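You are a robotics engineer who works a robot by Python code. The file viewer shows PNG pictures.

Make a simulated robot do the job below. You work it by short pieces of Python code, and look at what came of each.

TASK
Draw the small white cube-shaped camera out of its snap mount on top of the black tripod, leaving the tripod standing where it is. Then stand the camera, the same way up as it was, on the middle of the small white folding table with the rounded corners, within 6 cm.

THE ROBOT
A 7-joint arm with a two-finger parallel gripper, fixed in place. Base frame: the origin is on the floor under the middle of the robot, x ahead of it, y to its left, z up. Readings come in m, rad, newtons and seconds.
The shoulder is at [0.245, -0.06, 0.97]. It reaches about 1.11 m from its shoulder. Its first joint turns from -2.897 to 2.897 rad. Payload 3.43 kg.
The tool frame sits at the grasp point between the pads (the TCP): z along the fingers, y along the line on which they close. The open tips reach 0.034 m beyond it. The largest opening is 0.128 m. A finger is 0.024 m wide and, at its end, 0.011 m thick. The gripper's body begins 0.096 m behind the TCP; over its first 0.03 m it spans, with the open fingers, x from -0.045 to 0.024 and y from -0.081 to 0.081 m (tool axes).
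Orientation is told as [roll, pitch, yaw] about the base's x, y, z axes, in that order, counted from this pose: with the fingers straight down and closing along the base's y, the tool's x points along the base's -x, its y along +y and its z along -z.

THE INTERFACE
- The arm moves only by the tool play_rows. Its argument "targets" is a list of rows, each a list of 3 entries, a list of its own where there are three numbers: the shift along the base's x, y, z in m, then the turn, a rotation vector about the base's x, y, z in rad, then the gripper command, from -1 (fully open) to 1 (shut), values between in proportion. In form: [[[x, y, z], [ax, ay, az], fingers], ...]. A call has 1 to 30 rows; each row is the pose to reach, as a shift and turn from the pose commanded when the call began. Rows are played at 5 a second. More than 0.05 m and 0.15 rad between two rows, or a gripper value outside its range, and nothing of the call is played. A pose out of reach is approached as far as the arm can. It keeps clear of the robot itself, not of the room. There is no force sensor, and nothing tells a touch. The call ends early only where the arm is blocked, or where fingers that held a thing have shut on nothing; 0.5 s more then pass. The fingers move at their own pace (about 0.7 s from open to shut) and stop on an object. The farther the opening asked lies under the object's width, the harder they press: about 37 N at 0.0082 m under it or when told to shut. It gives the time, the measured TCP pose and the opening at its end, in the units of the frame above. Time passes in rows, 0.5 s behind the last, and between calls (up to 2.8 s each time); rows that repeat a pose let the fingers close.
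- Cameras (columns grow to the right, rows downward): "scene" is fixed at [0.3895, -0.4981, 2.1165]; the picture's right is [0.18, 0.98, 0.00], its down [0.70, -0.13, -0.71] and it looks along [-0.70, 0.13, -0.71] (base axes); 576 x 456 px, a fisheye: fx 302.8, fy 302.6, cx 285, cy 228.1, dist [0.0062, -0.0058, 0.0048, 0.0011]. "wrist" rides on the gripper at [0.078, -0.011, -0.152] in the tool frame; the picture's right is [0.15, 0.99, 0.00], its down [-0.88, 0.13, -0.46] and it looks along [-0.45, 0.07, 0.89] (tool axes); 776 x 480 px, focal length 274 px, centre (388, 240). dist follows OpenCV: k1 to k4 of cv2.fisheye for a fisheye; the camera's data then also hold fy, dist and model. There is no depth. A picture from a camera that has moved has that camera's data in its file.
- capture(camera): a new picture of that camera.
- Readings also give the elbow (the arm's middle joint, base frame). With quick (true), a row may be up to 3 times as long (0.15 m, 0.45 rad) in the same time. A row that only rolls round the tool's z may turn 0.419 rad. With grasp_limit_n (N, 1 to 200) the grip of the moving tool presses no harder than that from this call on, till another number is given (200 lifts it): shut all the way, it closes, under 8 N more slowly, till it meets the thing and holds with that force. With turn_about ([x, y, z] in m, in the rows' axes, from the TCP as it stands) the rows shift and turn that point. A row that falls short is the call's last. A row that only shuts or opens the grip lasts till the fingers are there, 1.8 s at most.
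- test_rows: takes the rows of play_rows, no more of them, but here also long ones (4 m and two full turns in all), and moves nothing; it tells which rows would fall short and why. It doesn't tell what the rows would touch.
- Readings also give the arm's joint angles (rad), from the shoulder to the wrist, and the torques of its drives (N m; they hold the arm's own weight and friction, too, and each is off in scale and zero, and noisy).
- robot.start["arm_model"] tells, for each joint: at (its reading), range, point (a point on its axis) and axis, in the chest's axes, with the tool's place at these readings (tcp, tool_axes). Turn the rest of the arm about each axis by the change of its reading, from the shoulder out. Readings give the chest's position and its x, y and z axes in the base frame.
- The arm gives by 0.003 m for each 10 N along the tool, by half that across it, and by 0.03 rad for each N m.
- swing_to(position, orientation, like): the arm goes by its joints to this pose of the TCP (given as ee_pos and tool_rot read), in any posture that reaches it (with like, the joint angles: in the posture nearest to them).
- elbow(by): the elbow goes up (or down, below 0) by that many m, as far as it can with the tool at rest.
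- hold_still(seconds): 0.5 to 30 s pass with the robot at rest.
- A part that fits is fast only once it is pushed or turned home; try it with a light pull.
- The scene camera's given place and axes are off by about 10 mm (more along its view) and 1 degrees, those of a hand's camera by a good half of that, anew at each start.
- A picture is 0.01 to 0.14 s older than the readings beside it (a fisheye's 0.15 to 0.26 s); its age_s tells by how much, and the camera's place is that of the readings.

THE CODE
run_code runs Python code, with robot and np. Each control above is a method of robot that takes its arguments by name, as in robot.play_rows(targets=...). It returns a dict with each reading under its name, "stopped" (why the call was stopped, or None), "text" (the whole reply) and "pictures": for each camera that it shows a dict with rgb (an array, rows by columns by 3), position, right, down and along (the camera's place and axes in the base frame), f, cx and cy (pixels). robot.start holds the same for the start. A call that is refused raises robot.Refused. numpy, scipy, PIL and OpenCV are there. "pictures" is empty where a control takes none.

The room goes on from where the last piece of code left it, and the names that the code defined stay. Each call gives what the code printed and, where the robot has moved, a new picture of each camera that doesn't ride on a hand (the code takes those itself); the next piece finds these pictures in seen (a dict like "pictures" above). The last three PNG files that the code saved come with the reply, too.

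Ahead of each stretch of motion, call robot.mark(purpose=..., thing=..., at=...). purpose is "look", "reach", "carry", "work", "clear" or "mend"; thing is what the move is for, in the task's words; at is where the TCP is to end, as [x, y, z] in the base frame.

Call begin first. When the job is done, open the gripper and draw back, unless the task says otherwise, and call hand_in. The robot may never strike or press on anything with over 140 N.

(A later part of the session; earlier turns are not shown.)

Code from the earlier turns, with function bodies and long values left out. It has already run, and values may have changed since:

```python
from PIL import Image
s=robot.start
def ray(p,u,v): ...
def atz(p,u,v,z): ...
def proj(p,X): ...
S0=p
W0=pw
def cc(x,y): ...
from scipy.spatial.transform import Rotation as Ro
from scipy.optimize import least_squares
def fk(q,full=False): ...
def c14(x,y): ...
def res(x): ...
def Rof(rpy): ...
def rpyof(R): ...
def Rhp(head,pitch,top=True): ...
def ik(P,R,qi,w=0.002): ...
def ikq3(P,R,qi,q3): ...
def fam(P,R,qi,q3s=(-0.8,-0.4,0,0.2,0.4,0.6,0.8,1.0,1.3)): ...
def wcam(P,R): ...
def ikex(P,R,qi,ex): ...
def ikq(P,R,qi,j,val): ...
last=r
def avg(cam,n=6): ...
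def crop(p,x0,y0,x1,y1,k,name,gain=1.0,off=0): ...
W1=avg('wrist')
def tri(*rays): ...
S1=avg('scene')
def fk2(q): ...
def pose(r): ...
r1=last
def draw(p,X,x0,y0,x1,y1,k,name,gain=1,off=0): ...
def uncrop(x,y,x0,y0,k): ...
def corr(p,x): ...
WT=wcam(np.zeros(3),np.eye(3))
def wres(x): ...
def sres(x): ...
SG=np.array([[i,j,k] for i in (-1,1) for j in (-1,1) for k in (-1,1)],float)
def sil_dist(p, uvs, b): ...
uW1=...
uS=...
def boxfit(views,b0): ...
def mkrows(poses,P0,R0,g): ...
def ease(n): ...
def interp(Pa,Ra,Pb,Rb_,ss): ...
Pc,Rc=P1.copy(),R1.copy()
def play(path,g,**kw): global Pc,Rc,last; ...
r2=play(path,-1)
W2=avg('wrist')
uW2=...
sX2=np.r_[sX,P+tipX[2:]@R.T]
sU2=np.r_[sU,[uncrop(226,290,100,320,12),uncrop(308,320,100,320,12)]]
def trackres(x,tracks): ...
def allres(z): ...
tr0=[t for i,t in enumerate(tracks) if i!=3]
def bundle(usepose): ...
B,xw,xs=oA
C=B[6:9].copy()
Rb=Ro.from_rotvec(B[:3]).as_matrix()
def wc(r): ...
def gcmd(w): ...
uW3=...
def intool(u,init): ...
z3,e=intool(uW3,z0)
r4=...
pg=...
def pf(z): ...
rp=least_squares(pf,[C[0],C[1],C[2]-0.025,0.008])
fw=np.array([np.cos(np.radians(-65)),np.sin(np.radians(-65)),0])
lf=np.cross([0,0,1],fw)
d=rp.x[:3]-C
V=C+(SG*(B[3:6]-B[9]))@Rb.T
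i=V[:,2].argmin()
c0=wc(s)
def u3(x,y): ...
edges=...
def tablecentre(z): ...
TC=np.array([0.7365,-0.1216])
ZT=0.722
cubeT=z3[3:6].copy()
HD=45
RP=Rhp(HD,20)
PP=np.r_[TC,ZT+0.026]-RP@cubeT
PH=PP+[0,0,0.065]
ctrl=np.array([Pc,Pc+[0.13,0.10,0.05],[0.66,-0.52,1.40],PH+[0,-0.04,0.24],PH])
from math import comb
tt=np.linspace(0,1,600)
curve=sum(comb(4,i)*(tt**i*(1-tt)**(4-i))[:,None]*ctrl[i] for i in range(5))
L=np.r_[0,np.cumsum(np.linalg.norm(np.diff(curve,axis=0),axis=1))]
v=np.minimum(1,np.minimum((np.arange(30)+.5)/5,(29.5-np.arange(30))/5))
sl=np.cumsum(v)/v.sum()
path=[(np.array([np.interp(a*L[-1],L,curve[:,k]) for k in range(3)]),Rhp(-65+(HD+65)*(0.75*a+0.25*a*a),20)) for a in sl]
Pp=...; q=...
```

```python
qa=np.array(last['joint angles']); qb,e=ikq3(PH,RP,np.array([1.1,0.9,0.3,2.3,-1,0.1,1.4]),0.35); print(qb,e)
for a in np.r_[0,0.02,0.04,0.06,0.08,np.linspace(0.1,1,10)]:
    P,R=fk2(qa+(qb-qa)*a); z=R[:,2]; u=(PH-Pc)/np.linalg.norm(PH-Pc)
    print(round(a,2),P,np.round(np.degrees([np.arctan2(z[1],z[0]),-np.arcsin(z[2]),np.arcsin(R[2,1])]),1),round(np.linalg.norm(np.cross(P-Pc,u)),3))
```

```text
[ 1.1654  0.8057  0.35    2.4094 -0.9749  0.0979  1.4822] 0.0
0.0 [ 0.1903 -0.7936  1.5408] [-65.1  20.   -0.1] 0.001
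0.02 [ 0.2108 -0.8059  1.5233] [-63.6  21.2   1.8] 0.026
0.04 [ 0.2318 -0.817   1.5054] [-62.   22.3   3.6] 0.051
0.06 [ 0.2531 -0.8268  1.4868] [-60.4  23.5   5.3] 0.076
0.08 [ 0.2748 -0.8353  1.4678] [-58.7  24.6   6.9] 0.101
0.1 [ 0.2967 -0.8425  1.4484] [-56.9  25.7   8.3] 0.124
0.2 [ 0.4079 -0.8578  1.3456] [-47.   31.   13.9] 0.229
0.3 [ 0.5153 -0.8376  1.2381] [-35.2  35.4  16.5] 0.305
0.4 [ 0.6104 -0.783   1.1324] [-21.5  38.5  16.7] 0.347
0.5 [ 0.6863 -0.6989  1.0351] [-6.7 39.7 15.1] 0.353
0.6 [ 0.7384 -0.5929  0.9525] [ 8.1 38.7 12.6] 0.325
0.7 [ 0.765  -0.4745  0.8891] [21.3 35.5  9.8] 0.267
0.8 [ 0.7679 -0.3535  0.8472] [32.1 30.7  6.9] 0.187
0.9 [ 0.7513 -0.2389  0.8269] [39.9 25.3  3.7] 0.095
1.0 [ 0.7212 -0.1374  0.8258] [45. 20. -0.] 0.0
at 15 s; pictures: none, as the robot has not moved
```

```python
ctrl=np.array([Pc,Pc+[0.22,0.05,0.035],[0.68,-0.74,1.18],PH+[0.02,-0.12,0.13],PH])
curve=sum(comb(4,i)*(tt**i*(1-tt)**(4-i))[:,None]*ctrl[i] for i in range(5))
L=np.r_[0,np.cumsum(np.linalg.norm(np.diff(curve,axis=0),axis=1))]; print(L[-1])
v=np.minimum(1,np.minimum((np.arange(30)+.5)/4.5,(29.5-np.arange(30))/4.5)); sl=np.cumsum(v)/v.sum()
path=[(np.array([np.interp(a*L[-1],L,curve[:,k]) for k in range(3)]),Rhp(-65+(HD+65)*(0.55*a+0.45*a*a),20)) for a in sl]
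q=np.array(last['joint angles']); Pp=Pc
for P,R in path:
    q,e=ik(P,R,q); print(P,round(np.linalg.norm(P-Pp),4),np.round(q,2),round(e,4)); Pp=P
print(robot.test_rows(targets=mkrows(path,Pc,Rc,1))['text'])
```

```text
1.2063696602231542
[ 0.1944 -0.7937  1.5411] 0.0052 [2.16 0.55 0.95 0.45 0.02 1.16 2.66] 0.0
[ 0.2097 -0.7903  1.5422] 0.0157 [2.17 0.53 0.98 0.49 0.02 1.14 2.67] 0.0
[ 0.2353 -0.7849  1.541 ] 0.0262 [2.21 0.5  1.03 0.57 0.02 1.09 2.69] 0.0
[ 0.2705 -0.7775  1.5337] 0.0367 [ 2.26  0.47  1.1   0.7  -0.01  1.02  2.72] 0.0
[ 0.3134 -0.7675  1.5169] 0.0472 [ 2.34  0.43  1.19  0.85 -0.05  0.93  2.76] 0.0
[ 0.3533 -0.7564  1.4943] 0.0472 [ 2.42  0.4   1.27  1.   -0.1   0.84  2.79] 0.0
[ 0.3903 -0.7438  1.468 ] 0.0472 [ 2.48  0.38  1.33  1.13 -0.15  0.75  2.81] 0.0
[ 0.4248 -0.7294  1.439 ] 0.0472 [ 2.54  0.37  1.39  1.25 -0.2   0.67  2.83] 0.0
[ 0.4568 -0.7132  1.4084] 0.0472 [ 2.59  0.36  1.44  1.37 -0.25  0.59  2.83] 0.0
[ 0.4865 -0.6951  1.3765] 0.0472 [ 2.62  0.35  1.48  1.48 -0.29  0.52  2.82] 0.0
[ 0.5142 -0.6751  1.344 ] 0.0472 [ 2.64  0.35  1.51  1.58 -0.33  0.45  2.79] 0.0
[ 0.54   -0.6532  1.311 ] 0.0472 [ 2.65  0.35  1.53  1.68 -0.36  0.38  2.76] 0.0
[ 0.5638 -0.6295  1.2779] 0.0472 [ 2.64  0.36  1.53  1.77 -0.39  0.32  2.71] 0.0
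[ 0.5859 -0.604   1.2449] 0.0472 [ 2.62  0.38  1.53  1.85 -0.42  0.27  2.66] 0.0
[ 0.6063 -0.5769  1.212 ] 0.0472 [ 2.58  0.4   1.52  1.93 -0.44  0.22  2.59] 0.0
[ 0.6249 -0.5482  1.1795] 0.0472 [ 2.53  0.43  1.5   2.01 -0.45  0.18  2.52] 0.0
[ 0.642  -0.518   1.1475] 0.0472 [ 2.47  0.46  1.48  2.08 -0.46  0.14  2.45] 0.0
[ 0.6574 -0.4865  1.116 ] 0.0472 [ 2.4   0.5   1.44  2.14 -0.47  0.11  2.36] 0.0
[ 0.6713 -0.4537  1.085 ] 0.0472 [ 2.33  0.55  1.41  2.2  -0.47  0.09  2.28] 0.0
[ 0.6836 -0.4197  1.0546] 0.0472 [ 2.25  0.6   1.37  2.25 -0.47  0.07  2.19] 0.0
[ 0.6944 -0.3848  1.0248] 0.0472 [ 2.17  0.66  1.33  2.3  -0.46  0.06  2.1 ] 0.0
[ 0.7036 -0.3489  0.9955] 0.0472 [ 2.09  0.72  1.29  2.34 -0.45  0.05  2.  ] 0.0
[ 0.7113 -0.3124  0.9666] 0.0472 [ 2.01  0.79  1.25  2.37 -0.44  0.04  1.91] 0.0
[ 0.7174 -0.2752  0.9381] 0.0472 [ 1.93  0.85  1.21  2.4  -0.42  0.05  1.82] 0.0
[ 0.7217 -0.2378  0.9097] 0.0472 [ 1.84  0.92  1.17  2.41 -0.4   0.05  1.73] 0.0
[ 0.724  -0.2004  0.8809] 0.0472 [ 1.76  0.99  1.12  2.42 -0.38  0.06  1.64] 0.0
[ 0.7241 -0.1719  0.8579] 0.0367 [ 1.69  1.05  1.09  2.42 -0.36  0.08  1.57] 0.0
[ 0.723  -0.1522  0.8405] 0.0262 [ 1.65  1.09  1.06  2.42 -0.34  0.09  1.52] 0.0
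[ 0.7218 -0.141   0.8296] 0.0157 [ 1.62  1.11  1.05  2.41 -0.34  0.1   1.48] 0.0
[ 0.7212 -0.1374  0.8258] 0.0052 [ 1.61  1.12  1.04  2.41 -0.33  0.1   1.47] 0.0
every row is in reach
at 15 s; pictures: scene
```

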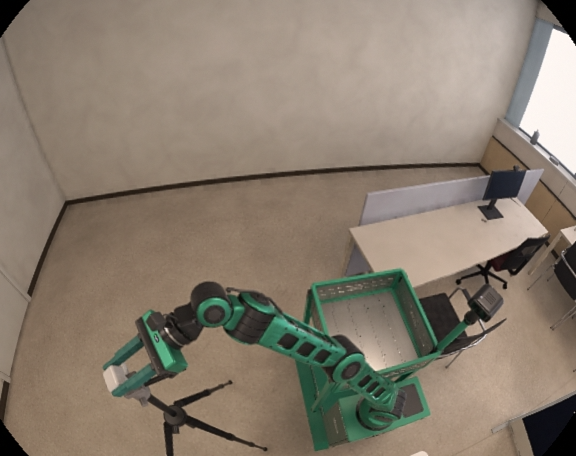

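```python
robot.mark(purpose='carry',thing='small white cube-shaped camera',at=PH.tolist())
r6=play(path,1)
W6=avg('wrist'); S6=avg('scene')
crop(W6,0,0,776,480,2,'w6.png')
```

```text
time_s: 22.2
ee_pos: [0.7206, -0.1367, 0.8258]
tool_rot: [-0.004, 1.222, -2.359]
grip_width: 0.0512
joint angles: [1.616, 1.124, 1.049, 2.412, -0.325, 0.099, 1.475]
joint torques: [0.86, -23.47, 10.29, -0.05, -2.85, 0.1, 0.03]
elbow: [0.2626, -0.4819, 1.1464]
joints allow a turn about the tool's z of: [1.396, -4.363]
chest position: [0.2575, 0.0007, 0.9658]
chest axes: [[0.9999, 0.0, -0.0138], [0.0, 1.0, 0.0001], [0.0138, -0.0001, 0.9999]]
err [-0.0006  0.0007  0.    ] [0.0012 0.0008 0.001 ]
at 22 s; pictures: scene, w6.png
```

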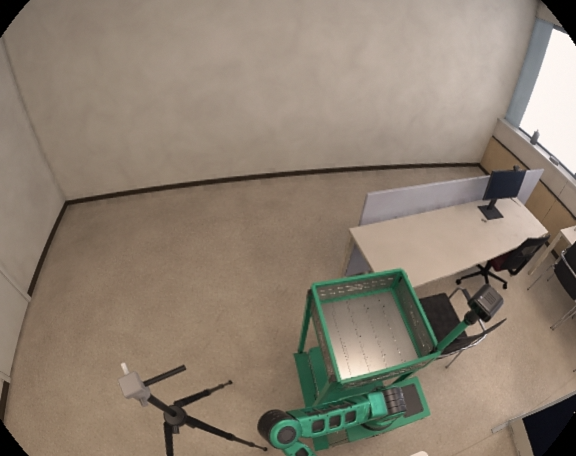

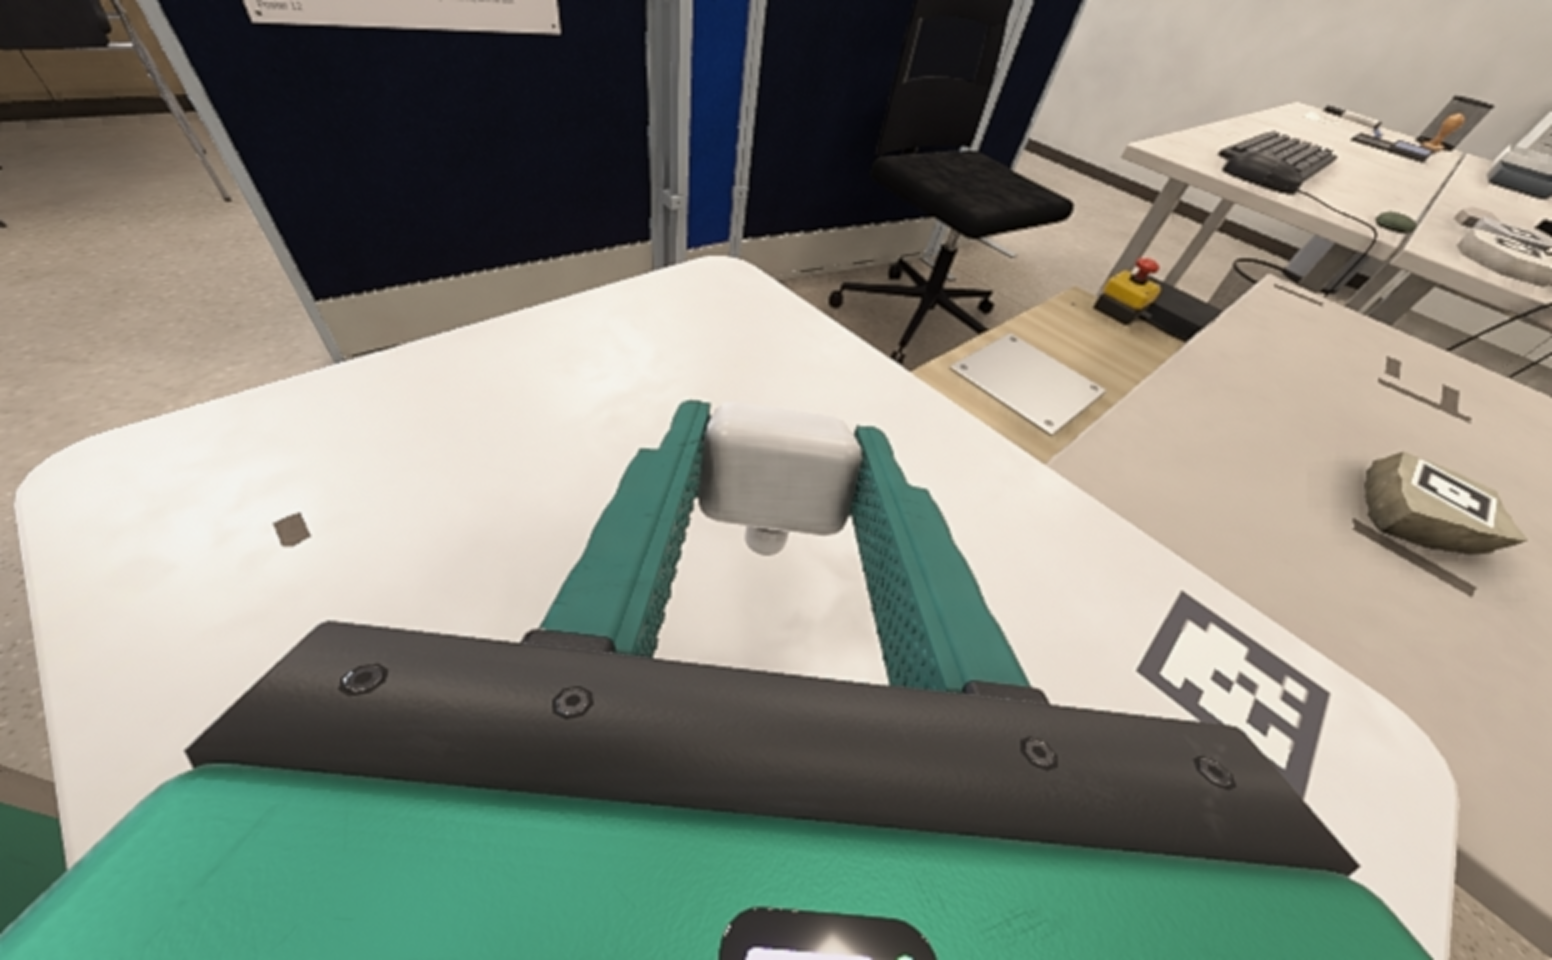

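```python
c6=wc(r6)
def blob(p,u,v,r):
    g=p['rgb'].astype(float).mean(2)[v-r:v+r+1,u-r:u+r+1]; bg=np.median(np.r_[g[0],g[-1],g[:,0],g[:,-1]])
    w=np.clip(bg-g-15,0,None); yy,xx=np.mgrid[-r:r+1,-r:r+1]; return np.array([u+(w*xx).sum()/w.sum(),v+(w*yy).sum()/w.sum()])
def u2(x,y): return uncrop(x,y,0,0,2)
tk=[(blob(W0,459,87,9),blob(W6,146,265,15)),
    (uncrop(1080,220,180,160,8),u2(1137,670)),(uncrop(1080,428,180,160,8),u2(1183,591))]
for a,b in tk: print(tri(ray(c0,*a),ray(c6,*b)))
e6={'near':[(20,530),(42,700),(66,860)],'right':[(110,431),(400,346),(680,263)],'far':[(770,273),(1050,464),(1380,692)],'left':[(1459,810),(1455,880),(1450,950)]}
for z in (0.715,0.725):
    for k,v in e6.items(): print(z,k,np.array([atz(c6,*u2(*q),z)[:2] for q in v]).ravel(),'|',np.array([atz(c0,*u3(*q),z)[:2] for q in edges[k]]).ravel())
crop(W6,550,280,690,410,8,'a.png')
crop(W6,310,170,470,340,7,'b.png',1.3,60)
```

```text
(array([0.5926, 0.0317, 0.7217]), [0.0015, 0.0015])
(array([ 0.8653, -0.2678,  0.7159]), [0.0013, 0.0013])
(array([ 0.9376, -0.2662,  0.7145]), [0.0013, 0.0013])
0.715 near [ 0.5059  0.0991  0.5066  0.0048  0.5078 -0.0598] | [ 0.5158 -0.3333  0.5118 -0.1242  0.5096  0.0814]
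0.715 right [0.5398 0.1512 0.6757 0.156  0.8987 0.1652] | [0.5533 0.1492 0.67   0.1546 0.8898 0.1663]
0.715 far [ 0.9595  0.1159  0.9631 -0.1646  0.9636 -0.3592] | [ 0.9642 -0.2888  0.963  -0.0977  0.9604  0.1091]
0.715 left [ 0.9252 -0.3962  0.8877 -0.3975  0.8556 -0.3983] | [ 0.5597 -0.4032  0.7197 -0.403   0.9107 -0.3992]
0.725 near [ 0.5113  0.0862  0.512  -0.0042  0.5131 -0.066 ] | [ 0.5175 -0.3301  0.5135 -0.124   0.5114  0.0785]
0.725 right [0.5437 0.1361 0.6739 0.1407 0.8875 0.1495] | [0.5545 0.1453 0.6694 0.1506 0.886  0.1622]
0.725 far [ 0.9457  0.1023  0.9492 -0.1663  0.9497 -0.3528] | [ 0.9593 -0.2862  0.9582 -0.0979  0.9555  0.1059]
0.725 left [ 0.9128 -0.3882  0.8769 -0.3894  0.8462 -0.3902] | [ 0.5607 -0.3989  0.7184 -0.3988  0.9066 -0.395 ]
at 22 s; pictures: a.png, b.png
```

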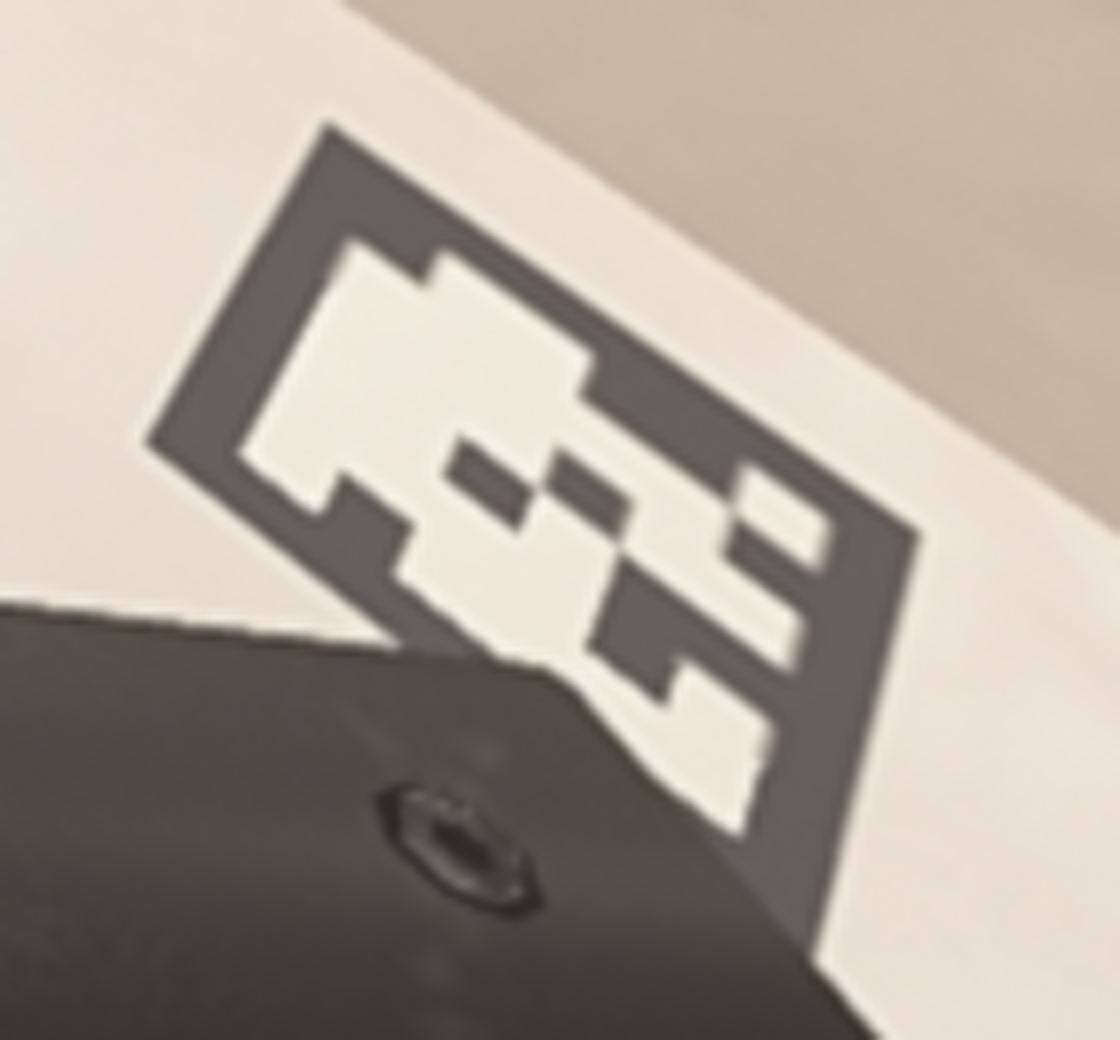

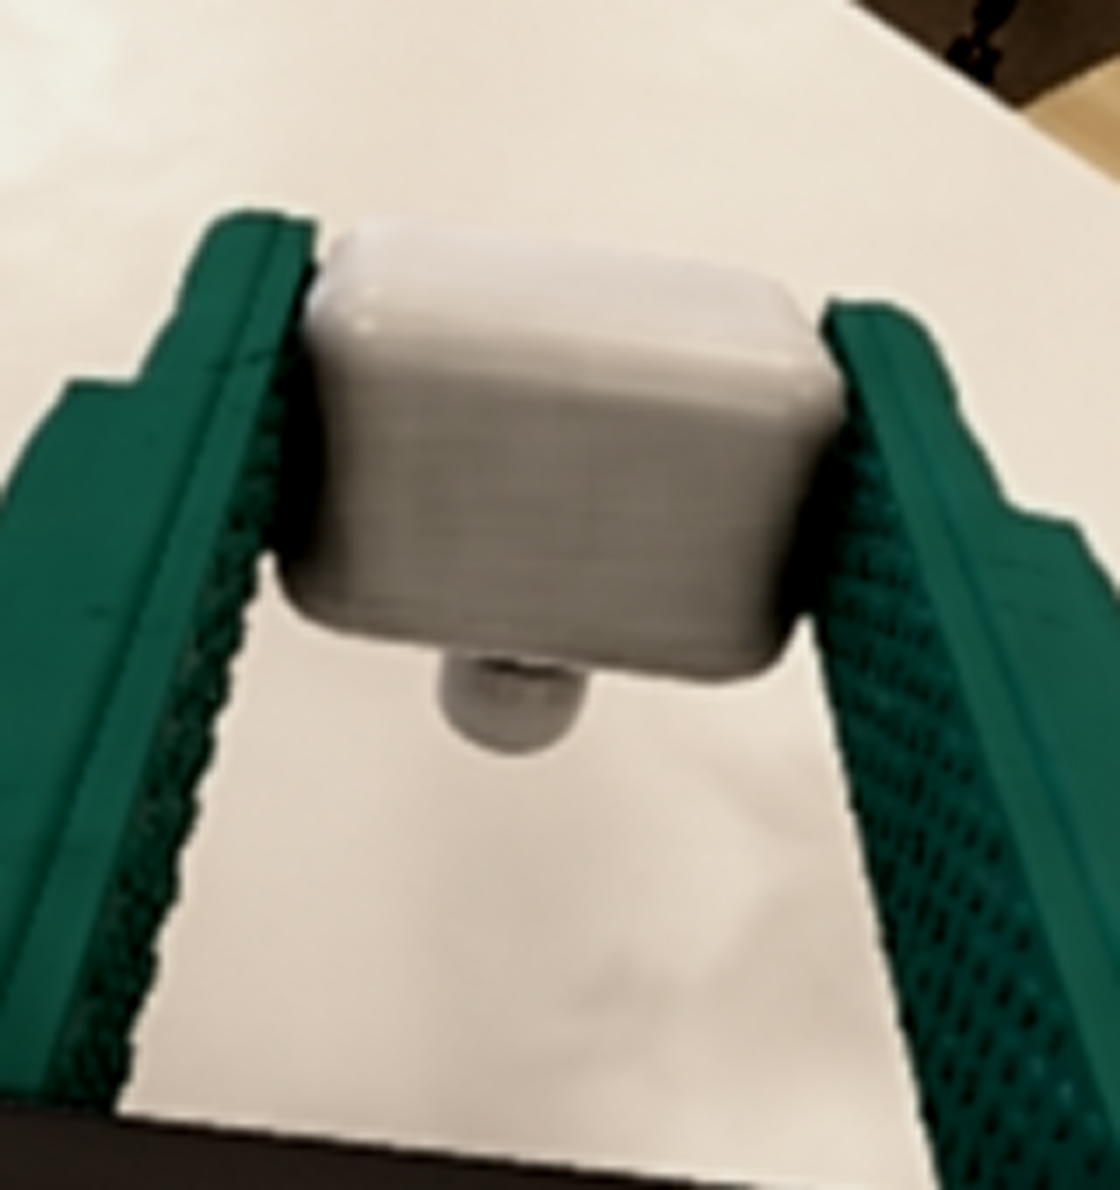

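```python
tk=[(blob(W0,459,87,9),blob(W6,146,265,15)),
    (uncrop(1081,219,180,160,8),uncrop(142,441,550,280,8)),(uncrop(1081,429,180,160,8),uncrop(328,119,550,280,8))]
pgU=[np.array(pg[0][1]),np.array(pg[1][1]),np.array(pg[2][1])]
pgSide=[np.array([uncrop(645,535,410,155,10),uncrop(661,500,410,155,10)])]
rs=[s,r1,r2,r4,r6]
def cams(x,n):
    out=[]
    for k,r in enumerate(rs):
        P,R=pose(r); out.append(corr(wcam(P+n[k,:3],Ro.from_rotvec(n[k,3:]).as_matrix()@R),x))
    return out
idx={id(W0):0,id(W1):1,id(W2):2}
def G(z):
    b,x,y,ft,zt,n=z[:10],z[10:16],z[16:22],z[22:26],z[26],z[27:].reshape(5,6); c=cams(x,n)
    o=[sil_dist(c[1],uW1,b)/0.0005,sil_dist(c[2],uW2,b)/0.0003,sil_dist(c[3],uW3,b)/0.00025,sil_dist(corr(S1,y),uS,b)/0.001,wres(x),
       (proj(corr(S1,y),sX2)-sU2).ravel()/0.7,y[:3]/0.01,y[3:]/0.015,n[:,:3].ravel()/0.001,n[:,3:].ravel()/0.003]
    for cc_,us in zip(c[1:4],pgU): o.append(np.array([np.linalg.norm(atz(cc_,*u,ft[2])[:2]-ft[:2])-ft[3] for u in us])/0.0005)
    for tr in tr0:
        X,_=tri(*[ray(c[idx[id(p)]],*u) for p,u in tr]); o+=[(proj(c[idx[id(p)]],X)[0]-u)/0.5 for p,u in tr]
    for a,bb in tk: o.append((proj(c[0],atz(c[4],*bb,zt))[0]-a)/0.4)
    o.append((proj(c[0],atz(c[2],*tr0[0][1][1],zt))[0]-tr0[0][0][1])/0.5)
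    return np.concatenate(o)
rg=least_squares(G,np.r_[B,xw,xs,rp.x,0.717,np.zeros(30)],x_scale='jac',max_nfev=25)
z=rg.x; sd=np.sqrt(np.diag(np.linalg.inv(rg.jac.T@rg.jac)))
print(rg.cost,len(rg.fun)); print(z[:27]); print(sd[:27]); print(z[27:].reshape(5,6))
b=z[:10]; Rb2=Ro.from_rotvec(b[:3]).as_matrix(); print(Rb2.T)
d=z[22:25]-b[6:9]; print('foot',d@fw,d@lf,d[2],z[25])
V=(SG*(b[3:6]-b[9]))@Rb2.T; i=V[:,2].argmin(); print('round edge',V[i]@fw,V[i,2]-b[9])
V=(SG*(b[3:6]))@Rb2.T; i=V[:,2].argmin(); print('sharp edge',V[i]@fw,V[i,2])
P4=pose(r4)[0]+z[27:].reshape(5,6)[3,:3]; print('TCP above foot',P4[2]-z[24],'table',z[26])
```

```text
25.06469447287093 180
[ 0.4921  0.1103  0.4278  0.0256  0.0201  0.0181  0.1979 -0.812   1.5105
  0.0082 -0.0004 -0.005   0.0019 -0.0109  0.0008 -0.0066 -0.0066  0.0053
  0.0045 -0.0121  0.0206 -0.0014  0.1928 -0.801   1.4843  0.0081  0.7186]
[0.0112 0.0053 0.0077 0.0002 0.0003 0.0002 0.0006 0.0011 0.0011 0.0004
 0.0003 0.0004 0.0005 0.002  0.0017 0.0016 0.0052 0.0063 0.0058 0.0101
 0.0082 0.0082 0.0006 0.0011 0.0013 0.0003 0.0018]
[[-0.      0.0004  0.0001  0.0016 -0.      0.0013]
 [-0.0003  0.     -0.      0.0006 -0.0001 -0.0002]
 [ 0.0004 -0.0006  0.0007  0.0013  0.0009  0.0028]
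 [-0.0012  0.0007 -0.0001  0.0003 -0.0004 -0.0007]
 [ 0.0001 -0.0007 -0.0001 -0.001  -0.0004 -0.0015]]
[[ 0.9059  0.4235 -0.0009]
 [-0.3712  0.795   0.4797]
 [ 0.2039 -0.4343  0.8774]]
foot -0.012138950258376136 4.062217751100494e-05 -0.02618766033860065 0.008113379599440296
round edge 0.005651794395634312 -0.02264420283259872
sharp edge 0.008894219140639729 -0.025570662378473167
TCP above foot 0.03781342498659135 table 0.7186394161015018
at 22 s; pictures: none, as the robot has not moved
```

```python
B=z[:10].copy(); xw=z[10:16].copy(); CT=corr(WT,xw); ZT=z[26]
RP=Rhp(HD,22.5); PP=np.array([0.7212,-0.1374,0.7572])
robot.mark(purpose='carry',thing='small white cube-shaped camera',at=PP.tolist())
r7=play(interp(Pc,Rc,PP+[0,0,0.004],RP,ease(7)),1)
W7=avg('wrist'); crop(W7,0,0,776,480,2,'w7.png'); crop(W7,310,170,470,340,7,'b.png',1.1,20)
```

```text
time_s: 23.9
ee_pos: [0.7214, -0.1366, 0.7609]
tool_rot: [0.004, 1.179, -2.353]
grip_width: 0.0512
joint angles: [1.559, 1.223, 0.951, 2.379, -0.284, 0.059, 1.361]
joint torques: [0.98, -24.58, 10.23, 1.81, -3.04, 0.33, -0.03]
elbow: [0.2833, -0.4948, 1.1028]
joints allow a turn about the tool's z of: [1.571, -4.363]
chest position: [0.2575, 0.0007, 0.9658]
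chest axes: [[0.9999, 0.0, -0.0138], [0.0, 1.0, 0.0001], [0.0138, -0.0001, 0.9999]]
err [ 0.0002  0.0008 -0.0003] [-0.0004 -0.0017 -0.0005]
at 24 s; pictures: scene, w7.png, b.png
```

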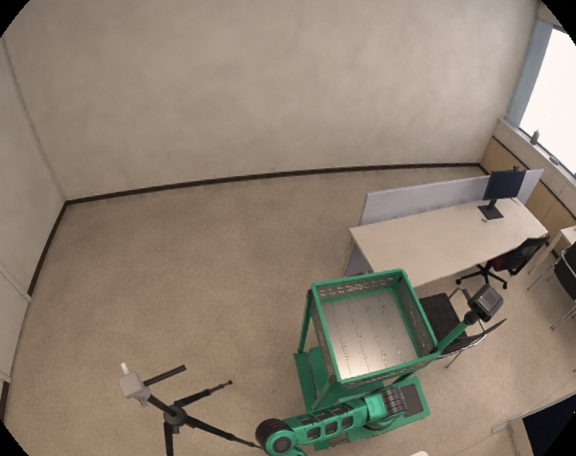

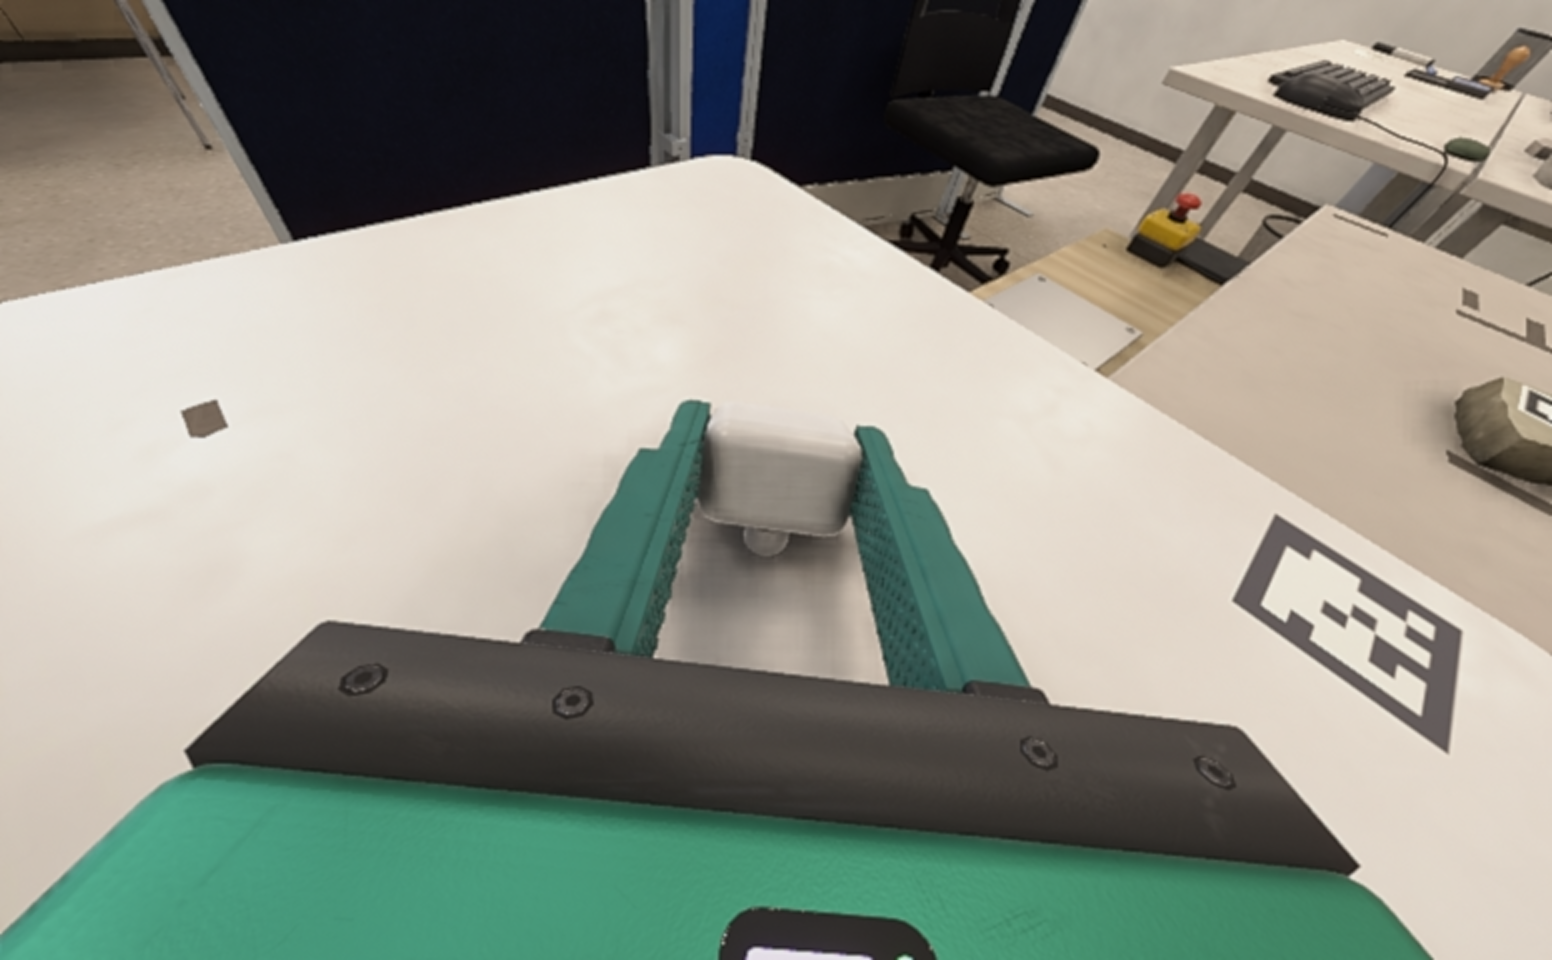

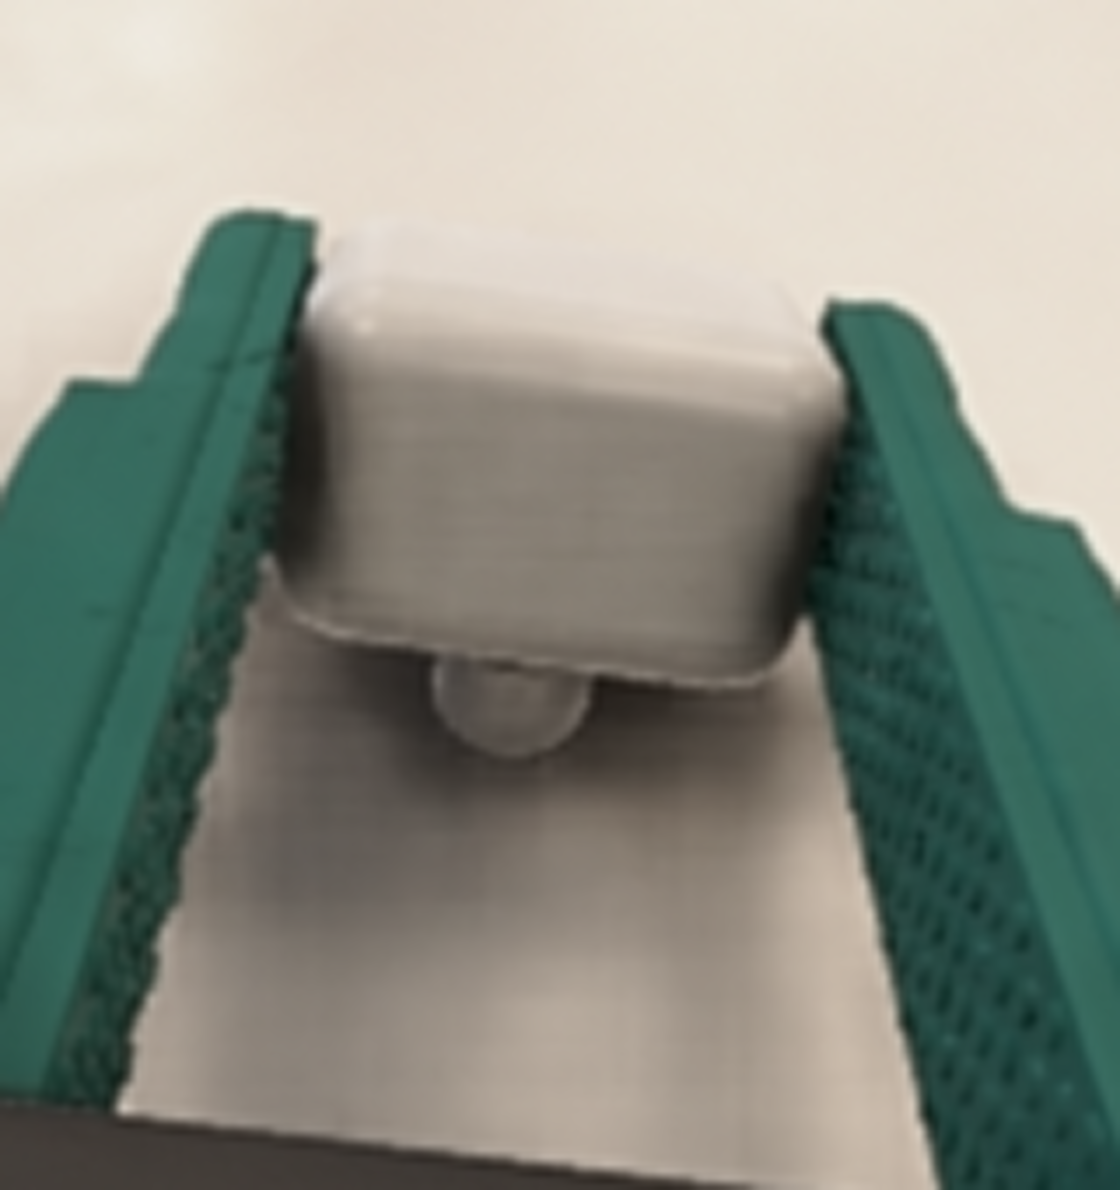

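```python
c0,c6,c7=wc(s),wc(r6),wc(r7)
t7=[blob(W7,102,209,18),u2(1232,600),u2(1276,514)]
for (a,b),c in zip(tk,t7): print(tri(ray(c0,*a),ray(c6,*b),ray(c7,*c)),tri(ray(c6,*b),ray(c7,*c)))
r8=play(interp(Pc,Rc,PP+[0,0,-0.0025],RP,ease(6)),1,grasp_limit_n=4)
W8=avg('wrist')
Image.fromarray(np.hstack([crop(w,330,185,450,300,7,None,1.1,20) for w in (W7,W8)])).save('b.png')
```

```text
(array([0.5915, 0.0315, 0.7211]), [0.0001, 0.0006, 0.0007]) (array([0.591 , 0.0344, 0.7187]), [0.0006, 0.0006])
(array([ 0.8623, -0.266 ,  0.7193]), [0.002, 0.0008, 0.0012]) (array([ 0.8631, -0.2652,  0.7184]), [0.0002, 0.0002])
(array([ 0.9345, -0.2641,  0.7184]), [0.0019, 0.001, 0.0009]) (array([ 0.9367, -0.2635,  0.7168]), [0.0001, 0.0001])
time_s: 25.4
ee_pos: [0.72, -0.1369, 0.7574]
tool_rot: [0.008, 1.182, -2.349]
grip_width: 0.052
joint angles: [1.555, 1.232, 0.942, 2.375, -0.288, 0.059, 1.351]
joint torques: [0.41, -23.3, 6.53, 1.1, -0.48, 0.12, -0.05]
elbow: [0.2868, -0.499, 1.1008]
joints allow a turn about the tool's z of: [1.571, -4.363]
chest position: [0.2573, 0.0007, 0.9659]
chest axes: [[0.9999, 0.0, -0.0135], [0.0, 1.0, 0.0001], [0.0135, -0.0001, 0.9999]]
err [-0.0012  0.0005  0.0027] [ 0.0006 -0.0049 -0.0002]
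at 25 s; pictures: scene, b.png
```

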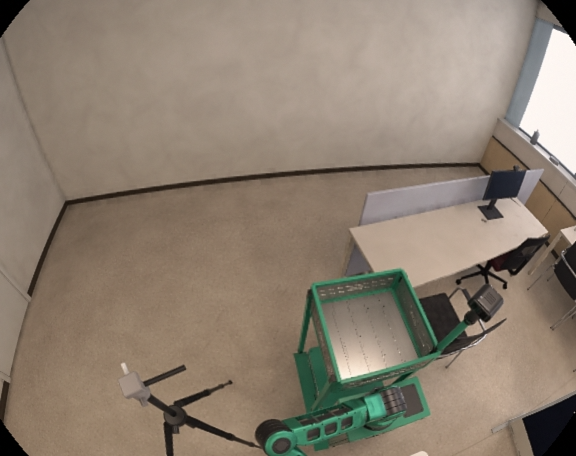

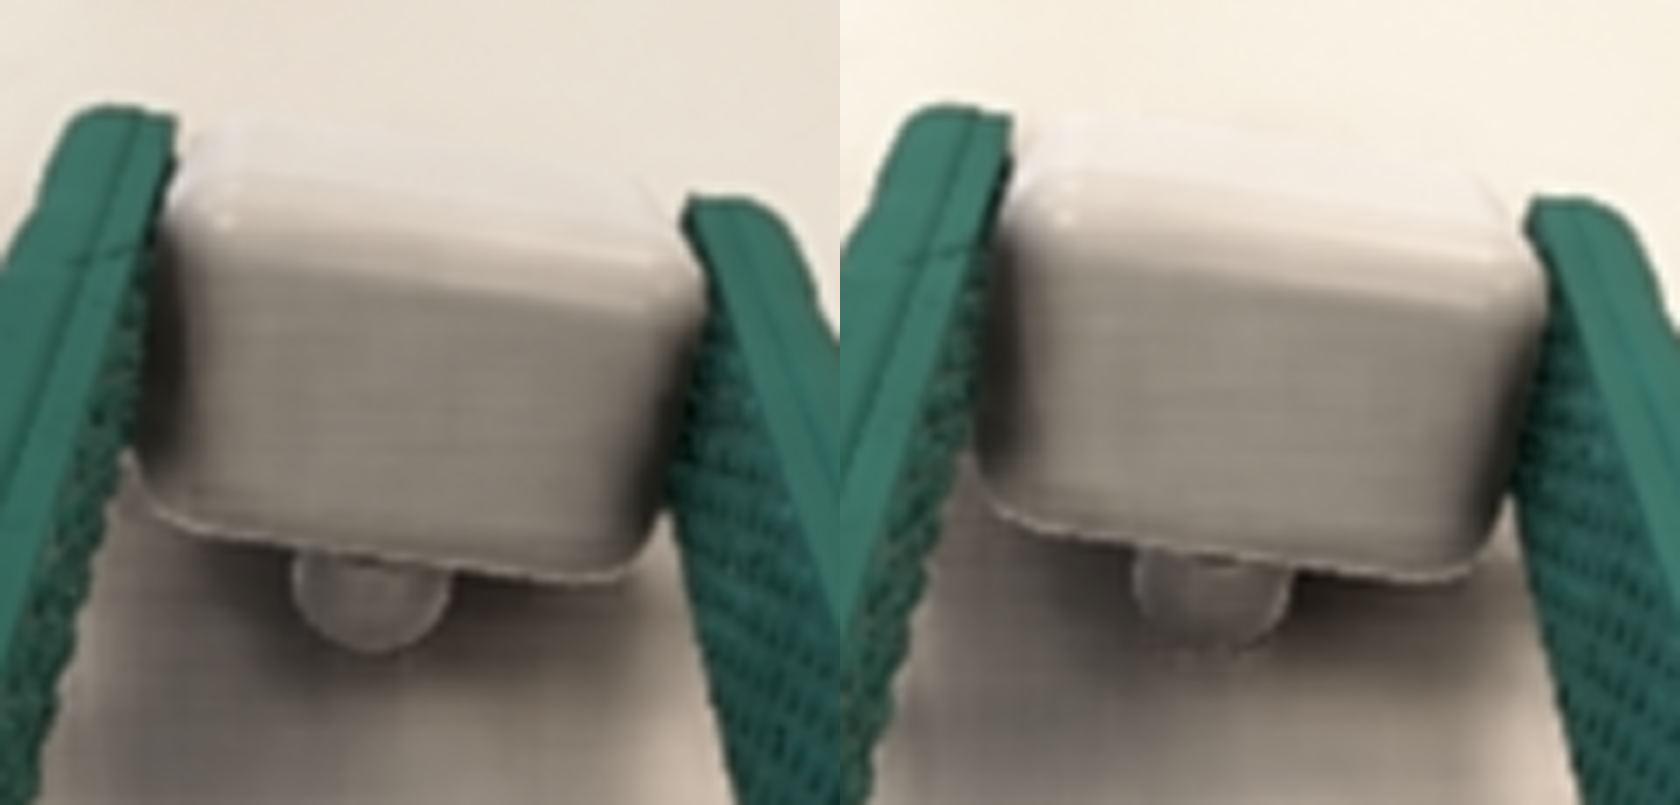

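```python
robot.mark(purpose='clear',thing='small white cube-shaped camera',at=Pc.tolist())
r9=play([(Pc,Rc)],1,grasp_limit_n=1)
W9=avg('wrist')
Image.fromarray(np.hstack([crop(w,330,185,450,300,7,None,1.1,20) for w in (W8,W9)])).save('b.png')
```

```text
time_s: 26.4
ee_pos: [0.7214, -0.1372, 0.7573]
tool_rot: [-0.01, 1.181, -2.365]
grip_width: 0.052
joint angles: [1.553, 1.232, 0.942, 2.374, -0.286, 0.061, 1.358]
joint torques: [0.33, -24.46, 8.26, 1.64, -1.3, 0.09, 0.05]
elbow: [0.2851, -0.4949, 1.098]
joints allow a turn about the tool's z of: [1.571, -4.363]
chest position: [0.2574, 0.0007, 0.9659]
chest axes: [[0.9999, 0.0, -0.0136], [0.0, 1.0, 0.0001], [0.0136, -0.0001, 0.9999]]
err [0.0002 0.0002 0.0026] [0.0048 0.0006 0.0004]
at 26 s; pictures: scene, b.png
```

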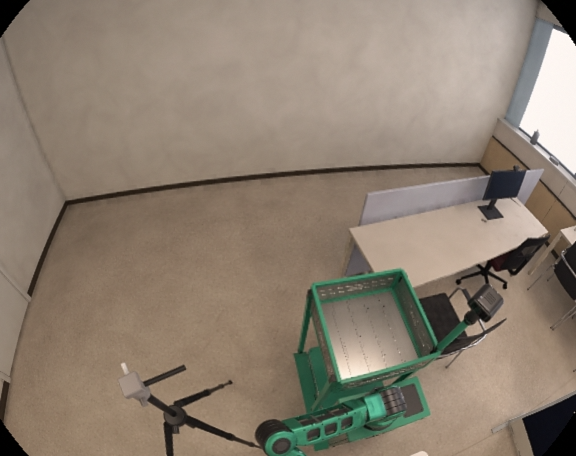

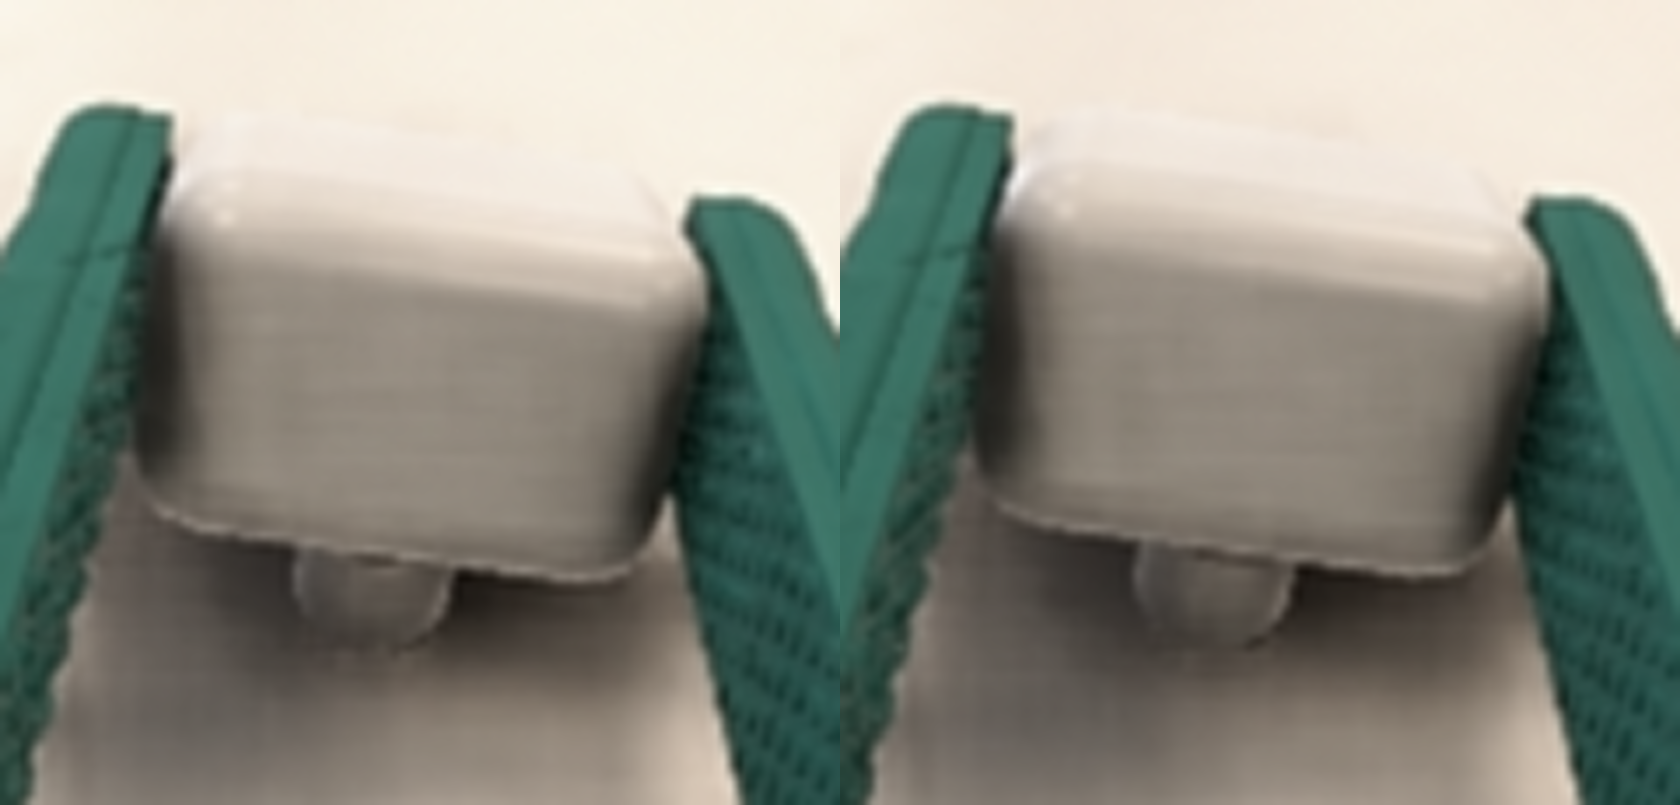

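```python
r10=play([(Pc+[0,0,h],Rc) for h in (0.0005,0.001,0.0015,0.002)],[gcmd(w) for w in (0.056,0.061,0.070,0.082)])
W10=avg('wrist')
Image.fromarray(np.hstack([crop(w,320,175,460,300,6,None,1.1,20) for w in (W9,W10)])).save('b.png')
```

```text
time_s: 28.2
ee_pos: [0.7211, -0.1377, 0.7573]
tool_rot: [-0.005, 1.18, -2.36]
grip_width: 0.0817
joint angles: [1.555, 1.23, 0.941, 2.374, -0.288, 0.061, 1.356]
joint torques: [0.98, -24.64, 9.81, 1.85, -2.66, 0.29, 0.02]
elbow: [0.2851, -0.4949, 1.098]
joints allow a turn about the tool's z of: [1.571, -4.363]
chest position: [0.2575, 0.0007, 0.9659]
chest axes: [[0.9999, 0.0, -0.0137], [0.0, 1.0, 0.0001], [0.0137, -0.0001, 0.9999]]
err [-0.0001 -0.0003  0.0006] [ 0.0027 -0.      0.0008]
at 28 s; pictures: scene, b.png
```

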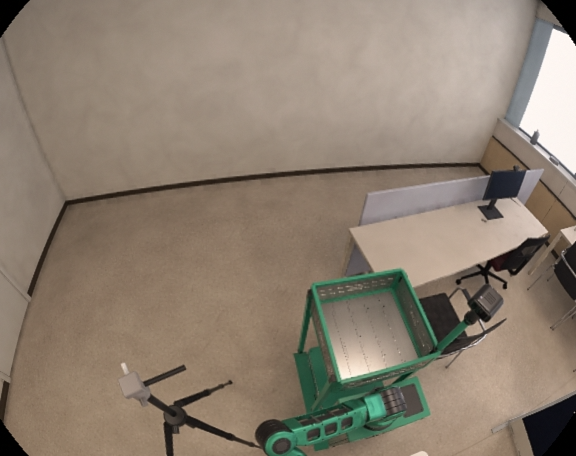

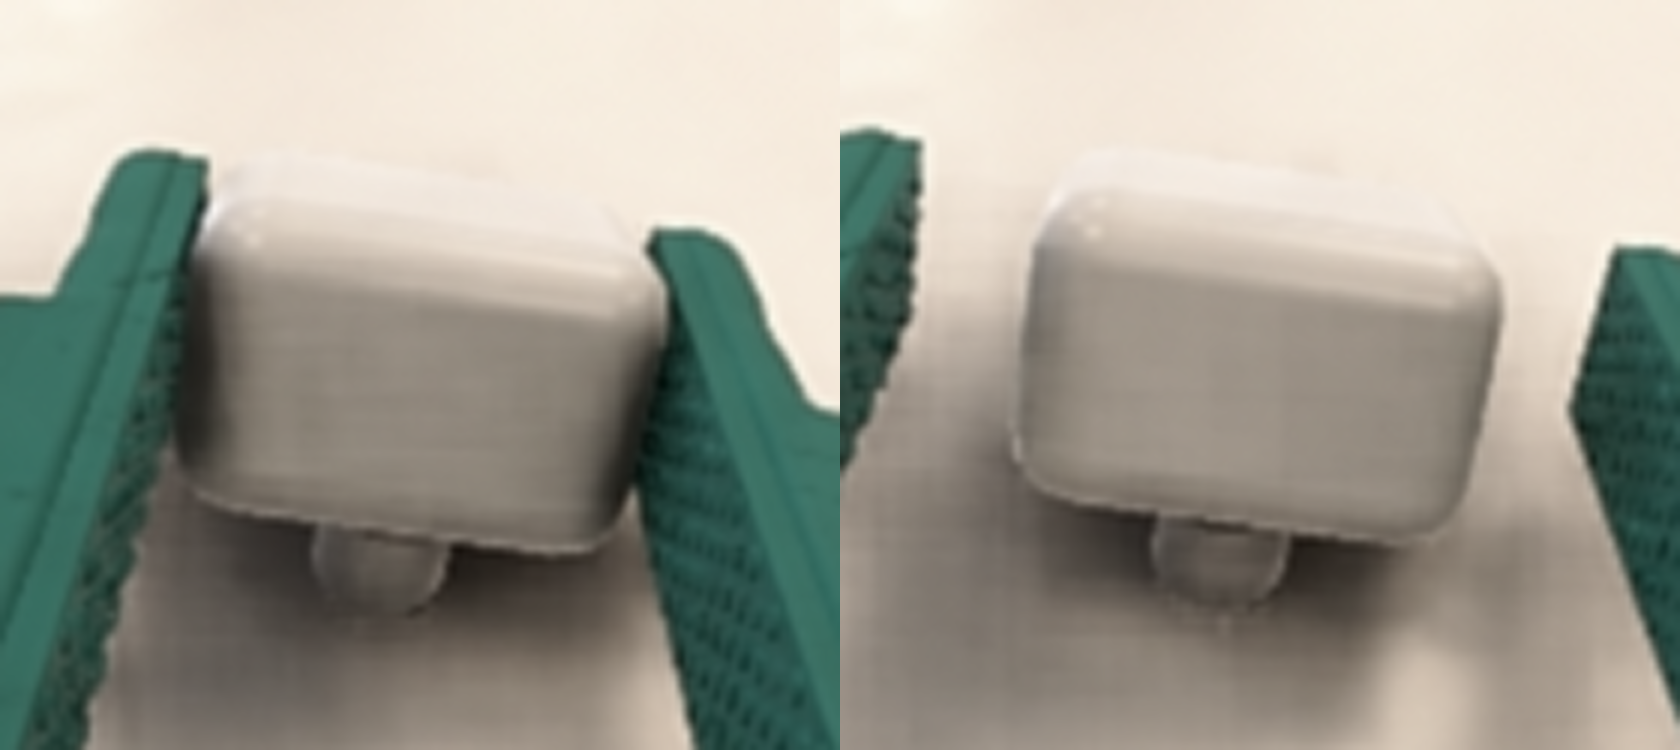

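```python
PE=Pc-0.10*Rc[:,2]+[0,0,0.07]
path=interp(Pc,Rc,PE,Rc,ease(8)); gs=[gcmd(min(0.128,0.082+0.012*(i+1))) for i in range(8)]
t=robot.test_rows(targets=mkrows(path,Pc,Rc,gs))['text']; print(t)
if 'every row' in t:
    robot.mark(purpose='clear',thing='small white cube-shaped camera',at=PE.tolist())
    r11=play(path,gs)
    W11=avg('wrist'); S11=avg('scene'); crop(W11,0,0,776,480,2,'w11.png')
    c=wc(r11); c['rgb']=W11['rgb']
    P,R=pose(r10); Cn=P+R@z3[3:6]; Rn=R@Ro.from_rotvec(z3[:3]).as_matrix()
    c0=wc(s); print('cube',Cn,'table centre',tablecentre(ZT).mean(0))
    draw(c,Cn+(SG*B[3:6])@Rn.T,320,190,450,300,8,'b.png')
    Image.fromarray(np.vstack([crop(w,95,350,280,456,5,None,1.2) for w in (S0,S11)])).save('c.png')
```

```text
every row is in reach
time_s: 30.2
ee_pos: [0.6567, -0.203, 0.8653]
tool_rot: [-0.008, 1.175, -2.365]
grip_width: 0.1279
joint angles: [1.859, 0.962, 1.079, 2.412, -0.379, 0.358, 1.518]
joint torques: [0.5, -21.08, 8.45, -1.72, -2.68, 0.14, -0.04]
elbow: [0.1693, -0.4407, 1.2127]
joints allow a turn about the tool's z of: [1.396, -4.538]
chest position: [0.2574, 0.0007, 0.9659]
chest axes: [[0.9999, 0.0, -0.0136], [0.0, 1.0, 0.0001], [0.0136, -0.0001, 0.9999]]
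err [ 0.0008 -0.0003  0.0003] [ 0.      0.0044 -0.0014]
cube [ 0.736  -0.1222  0.7436] table centre [ 0.7347 -0.1222]
at 30 s; pictures: scene, w11.png, b.png, c.png
```

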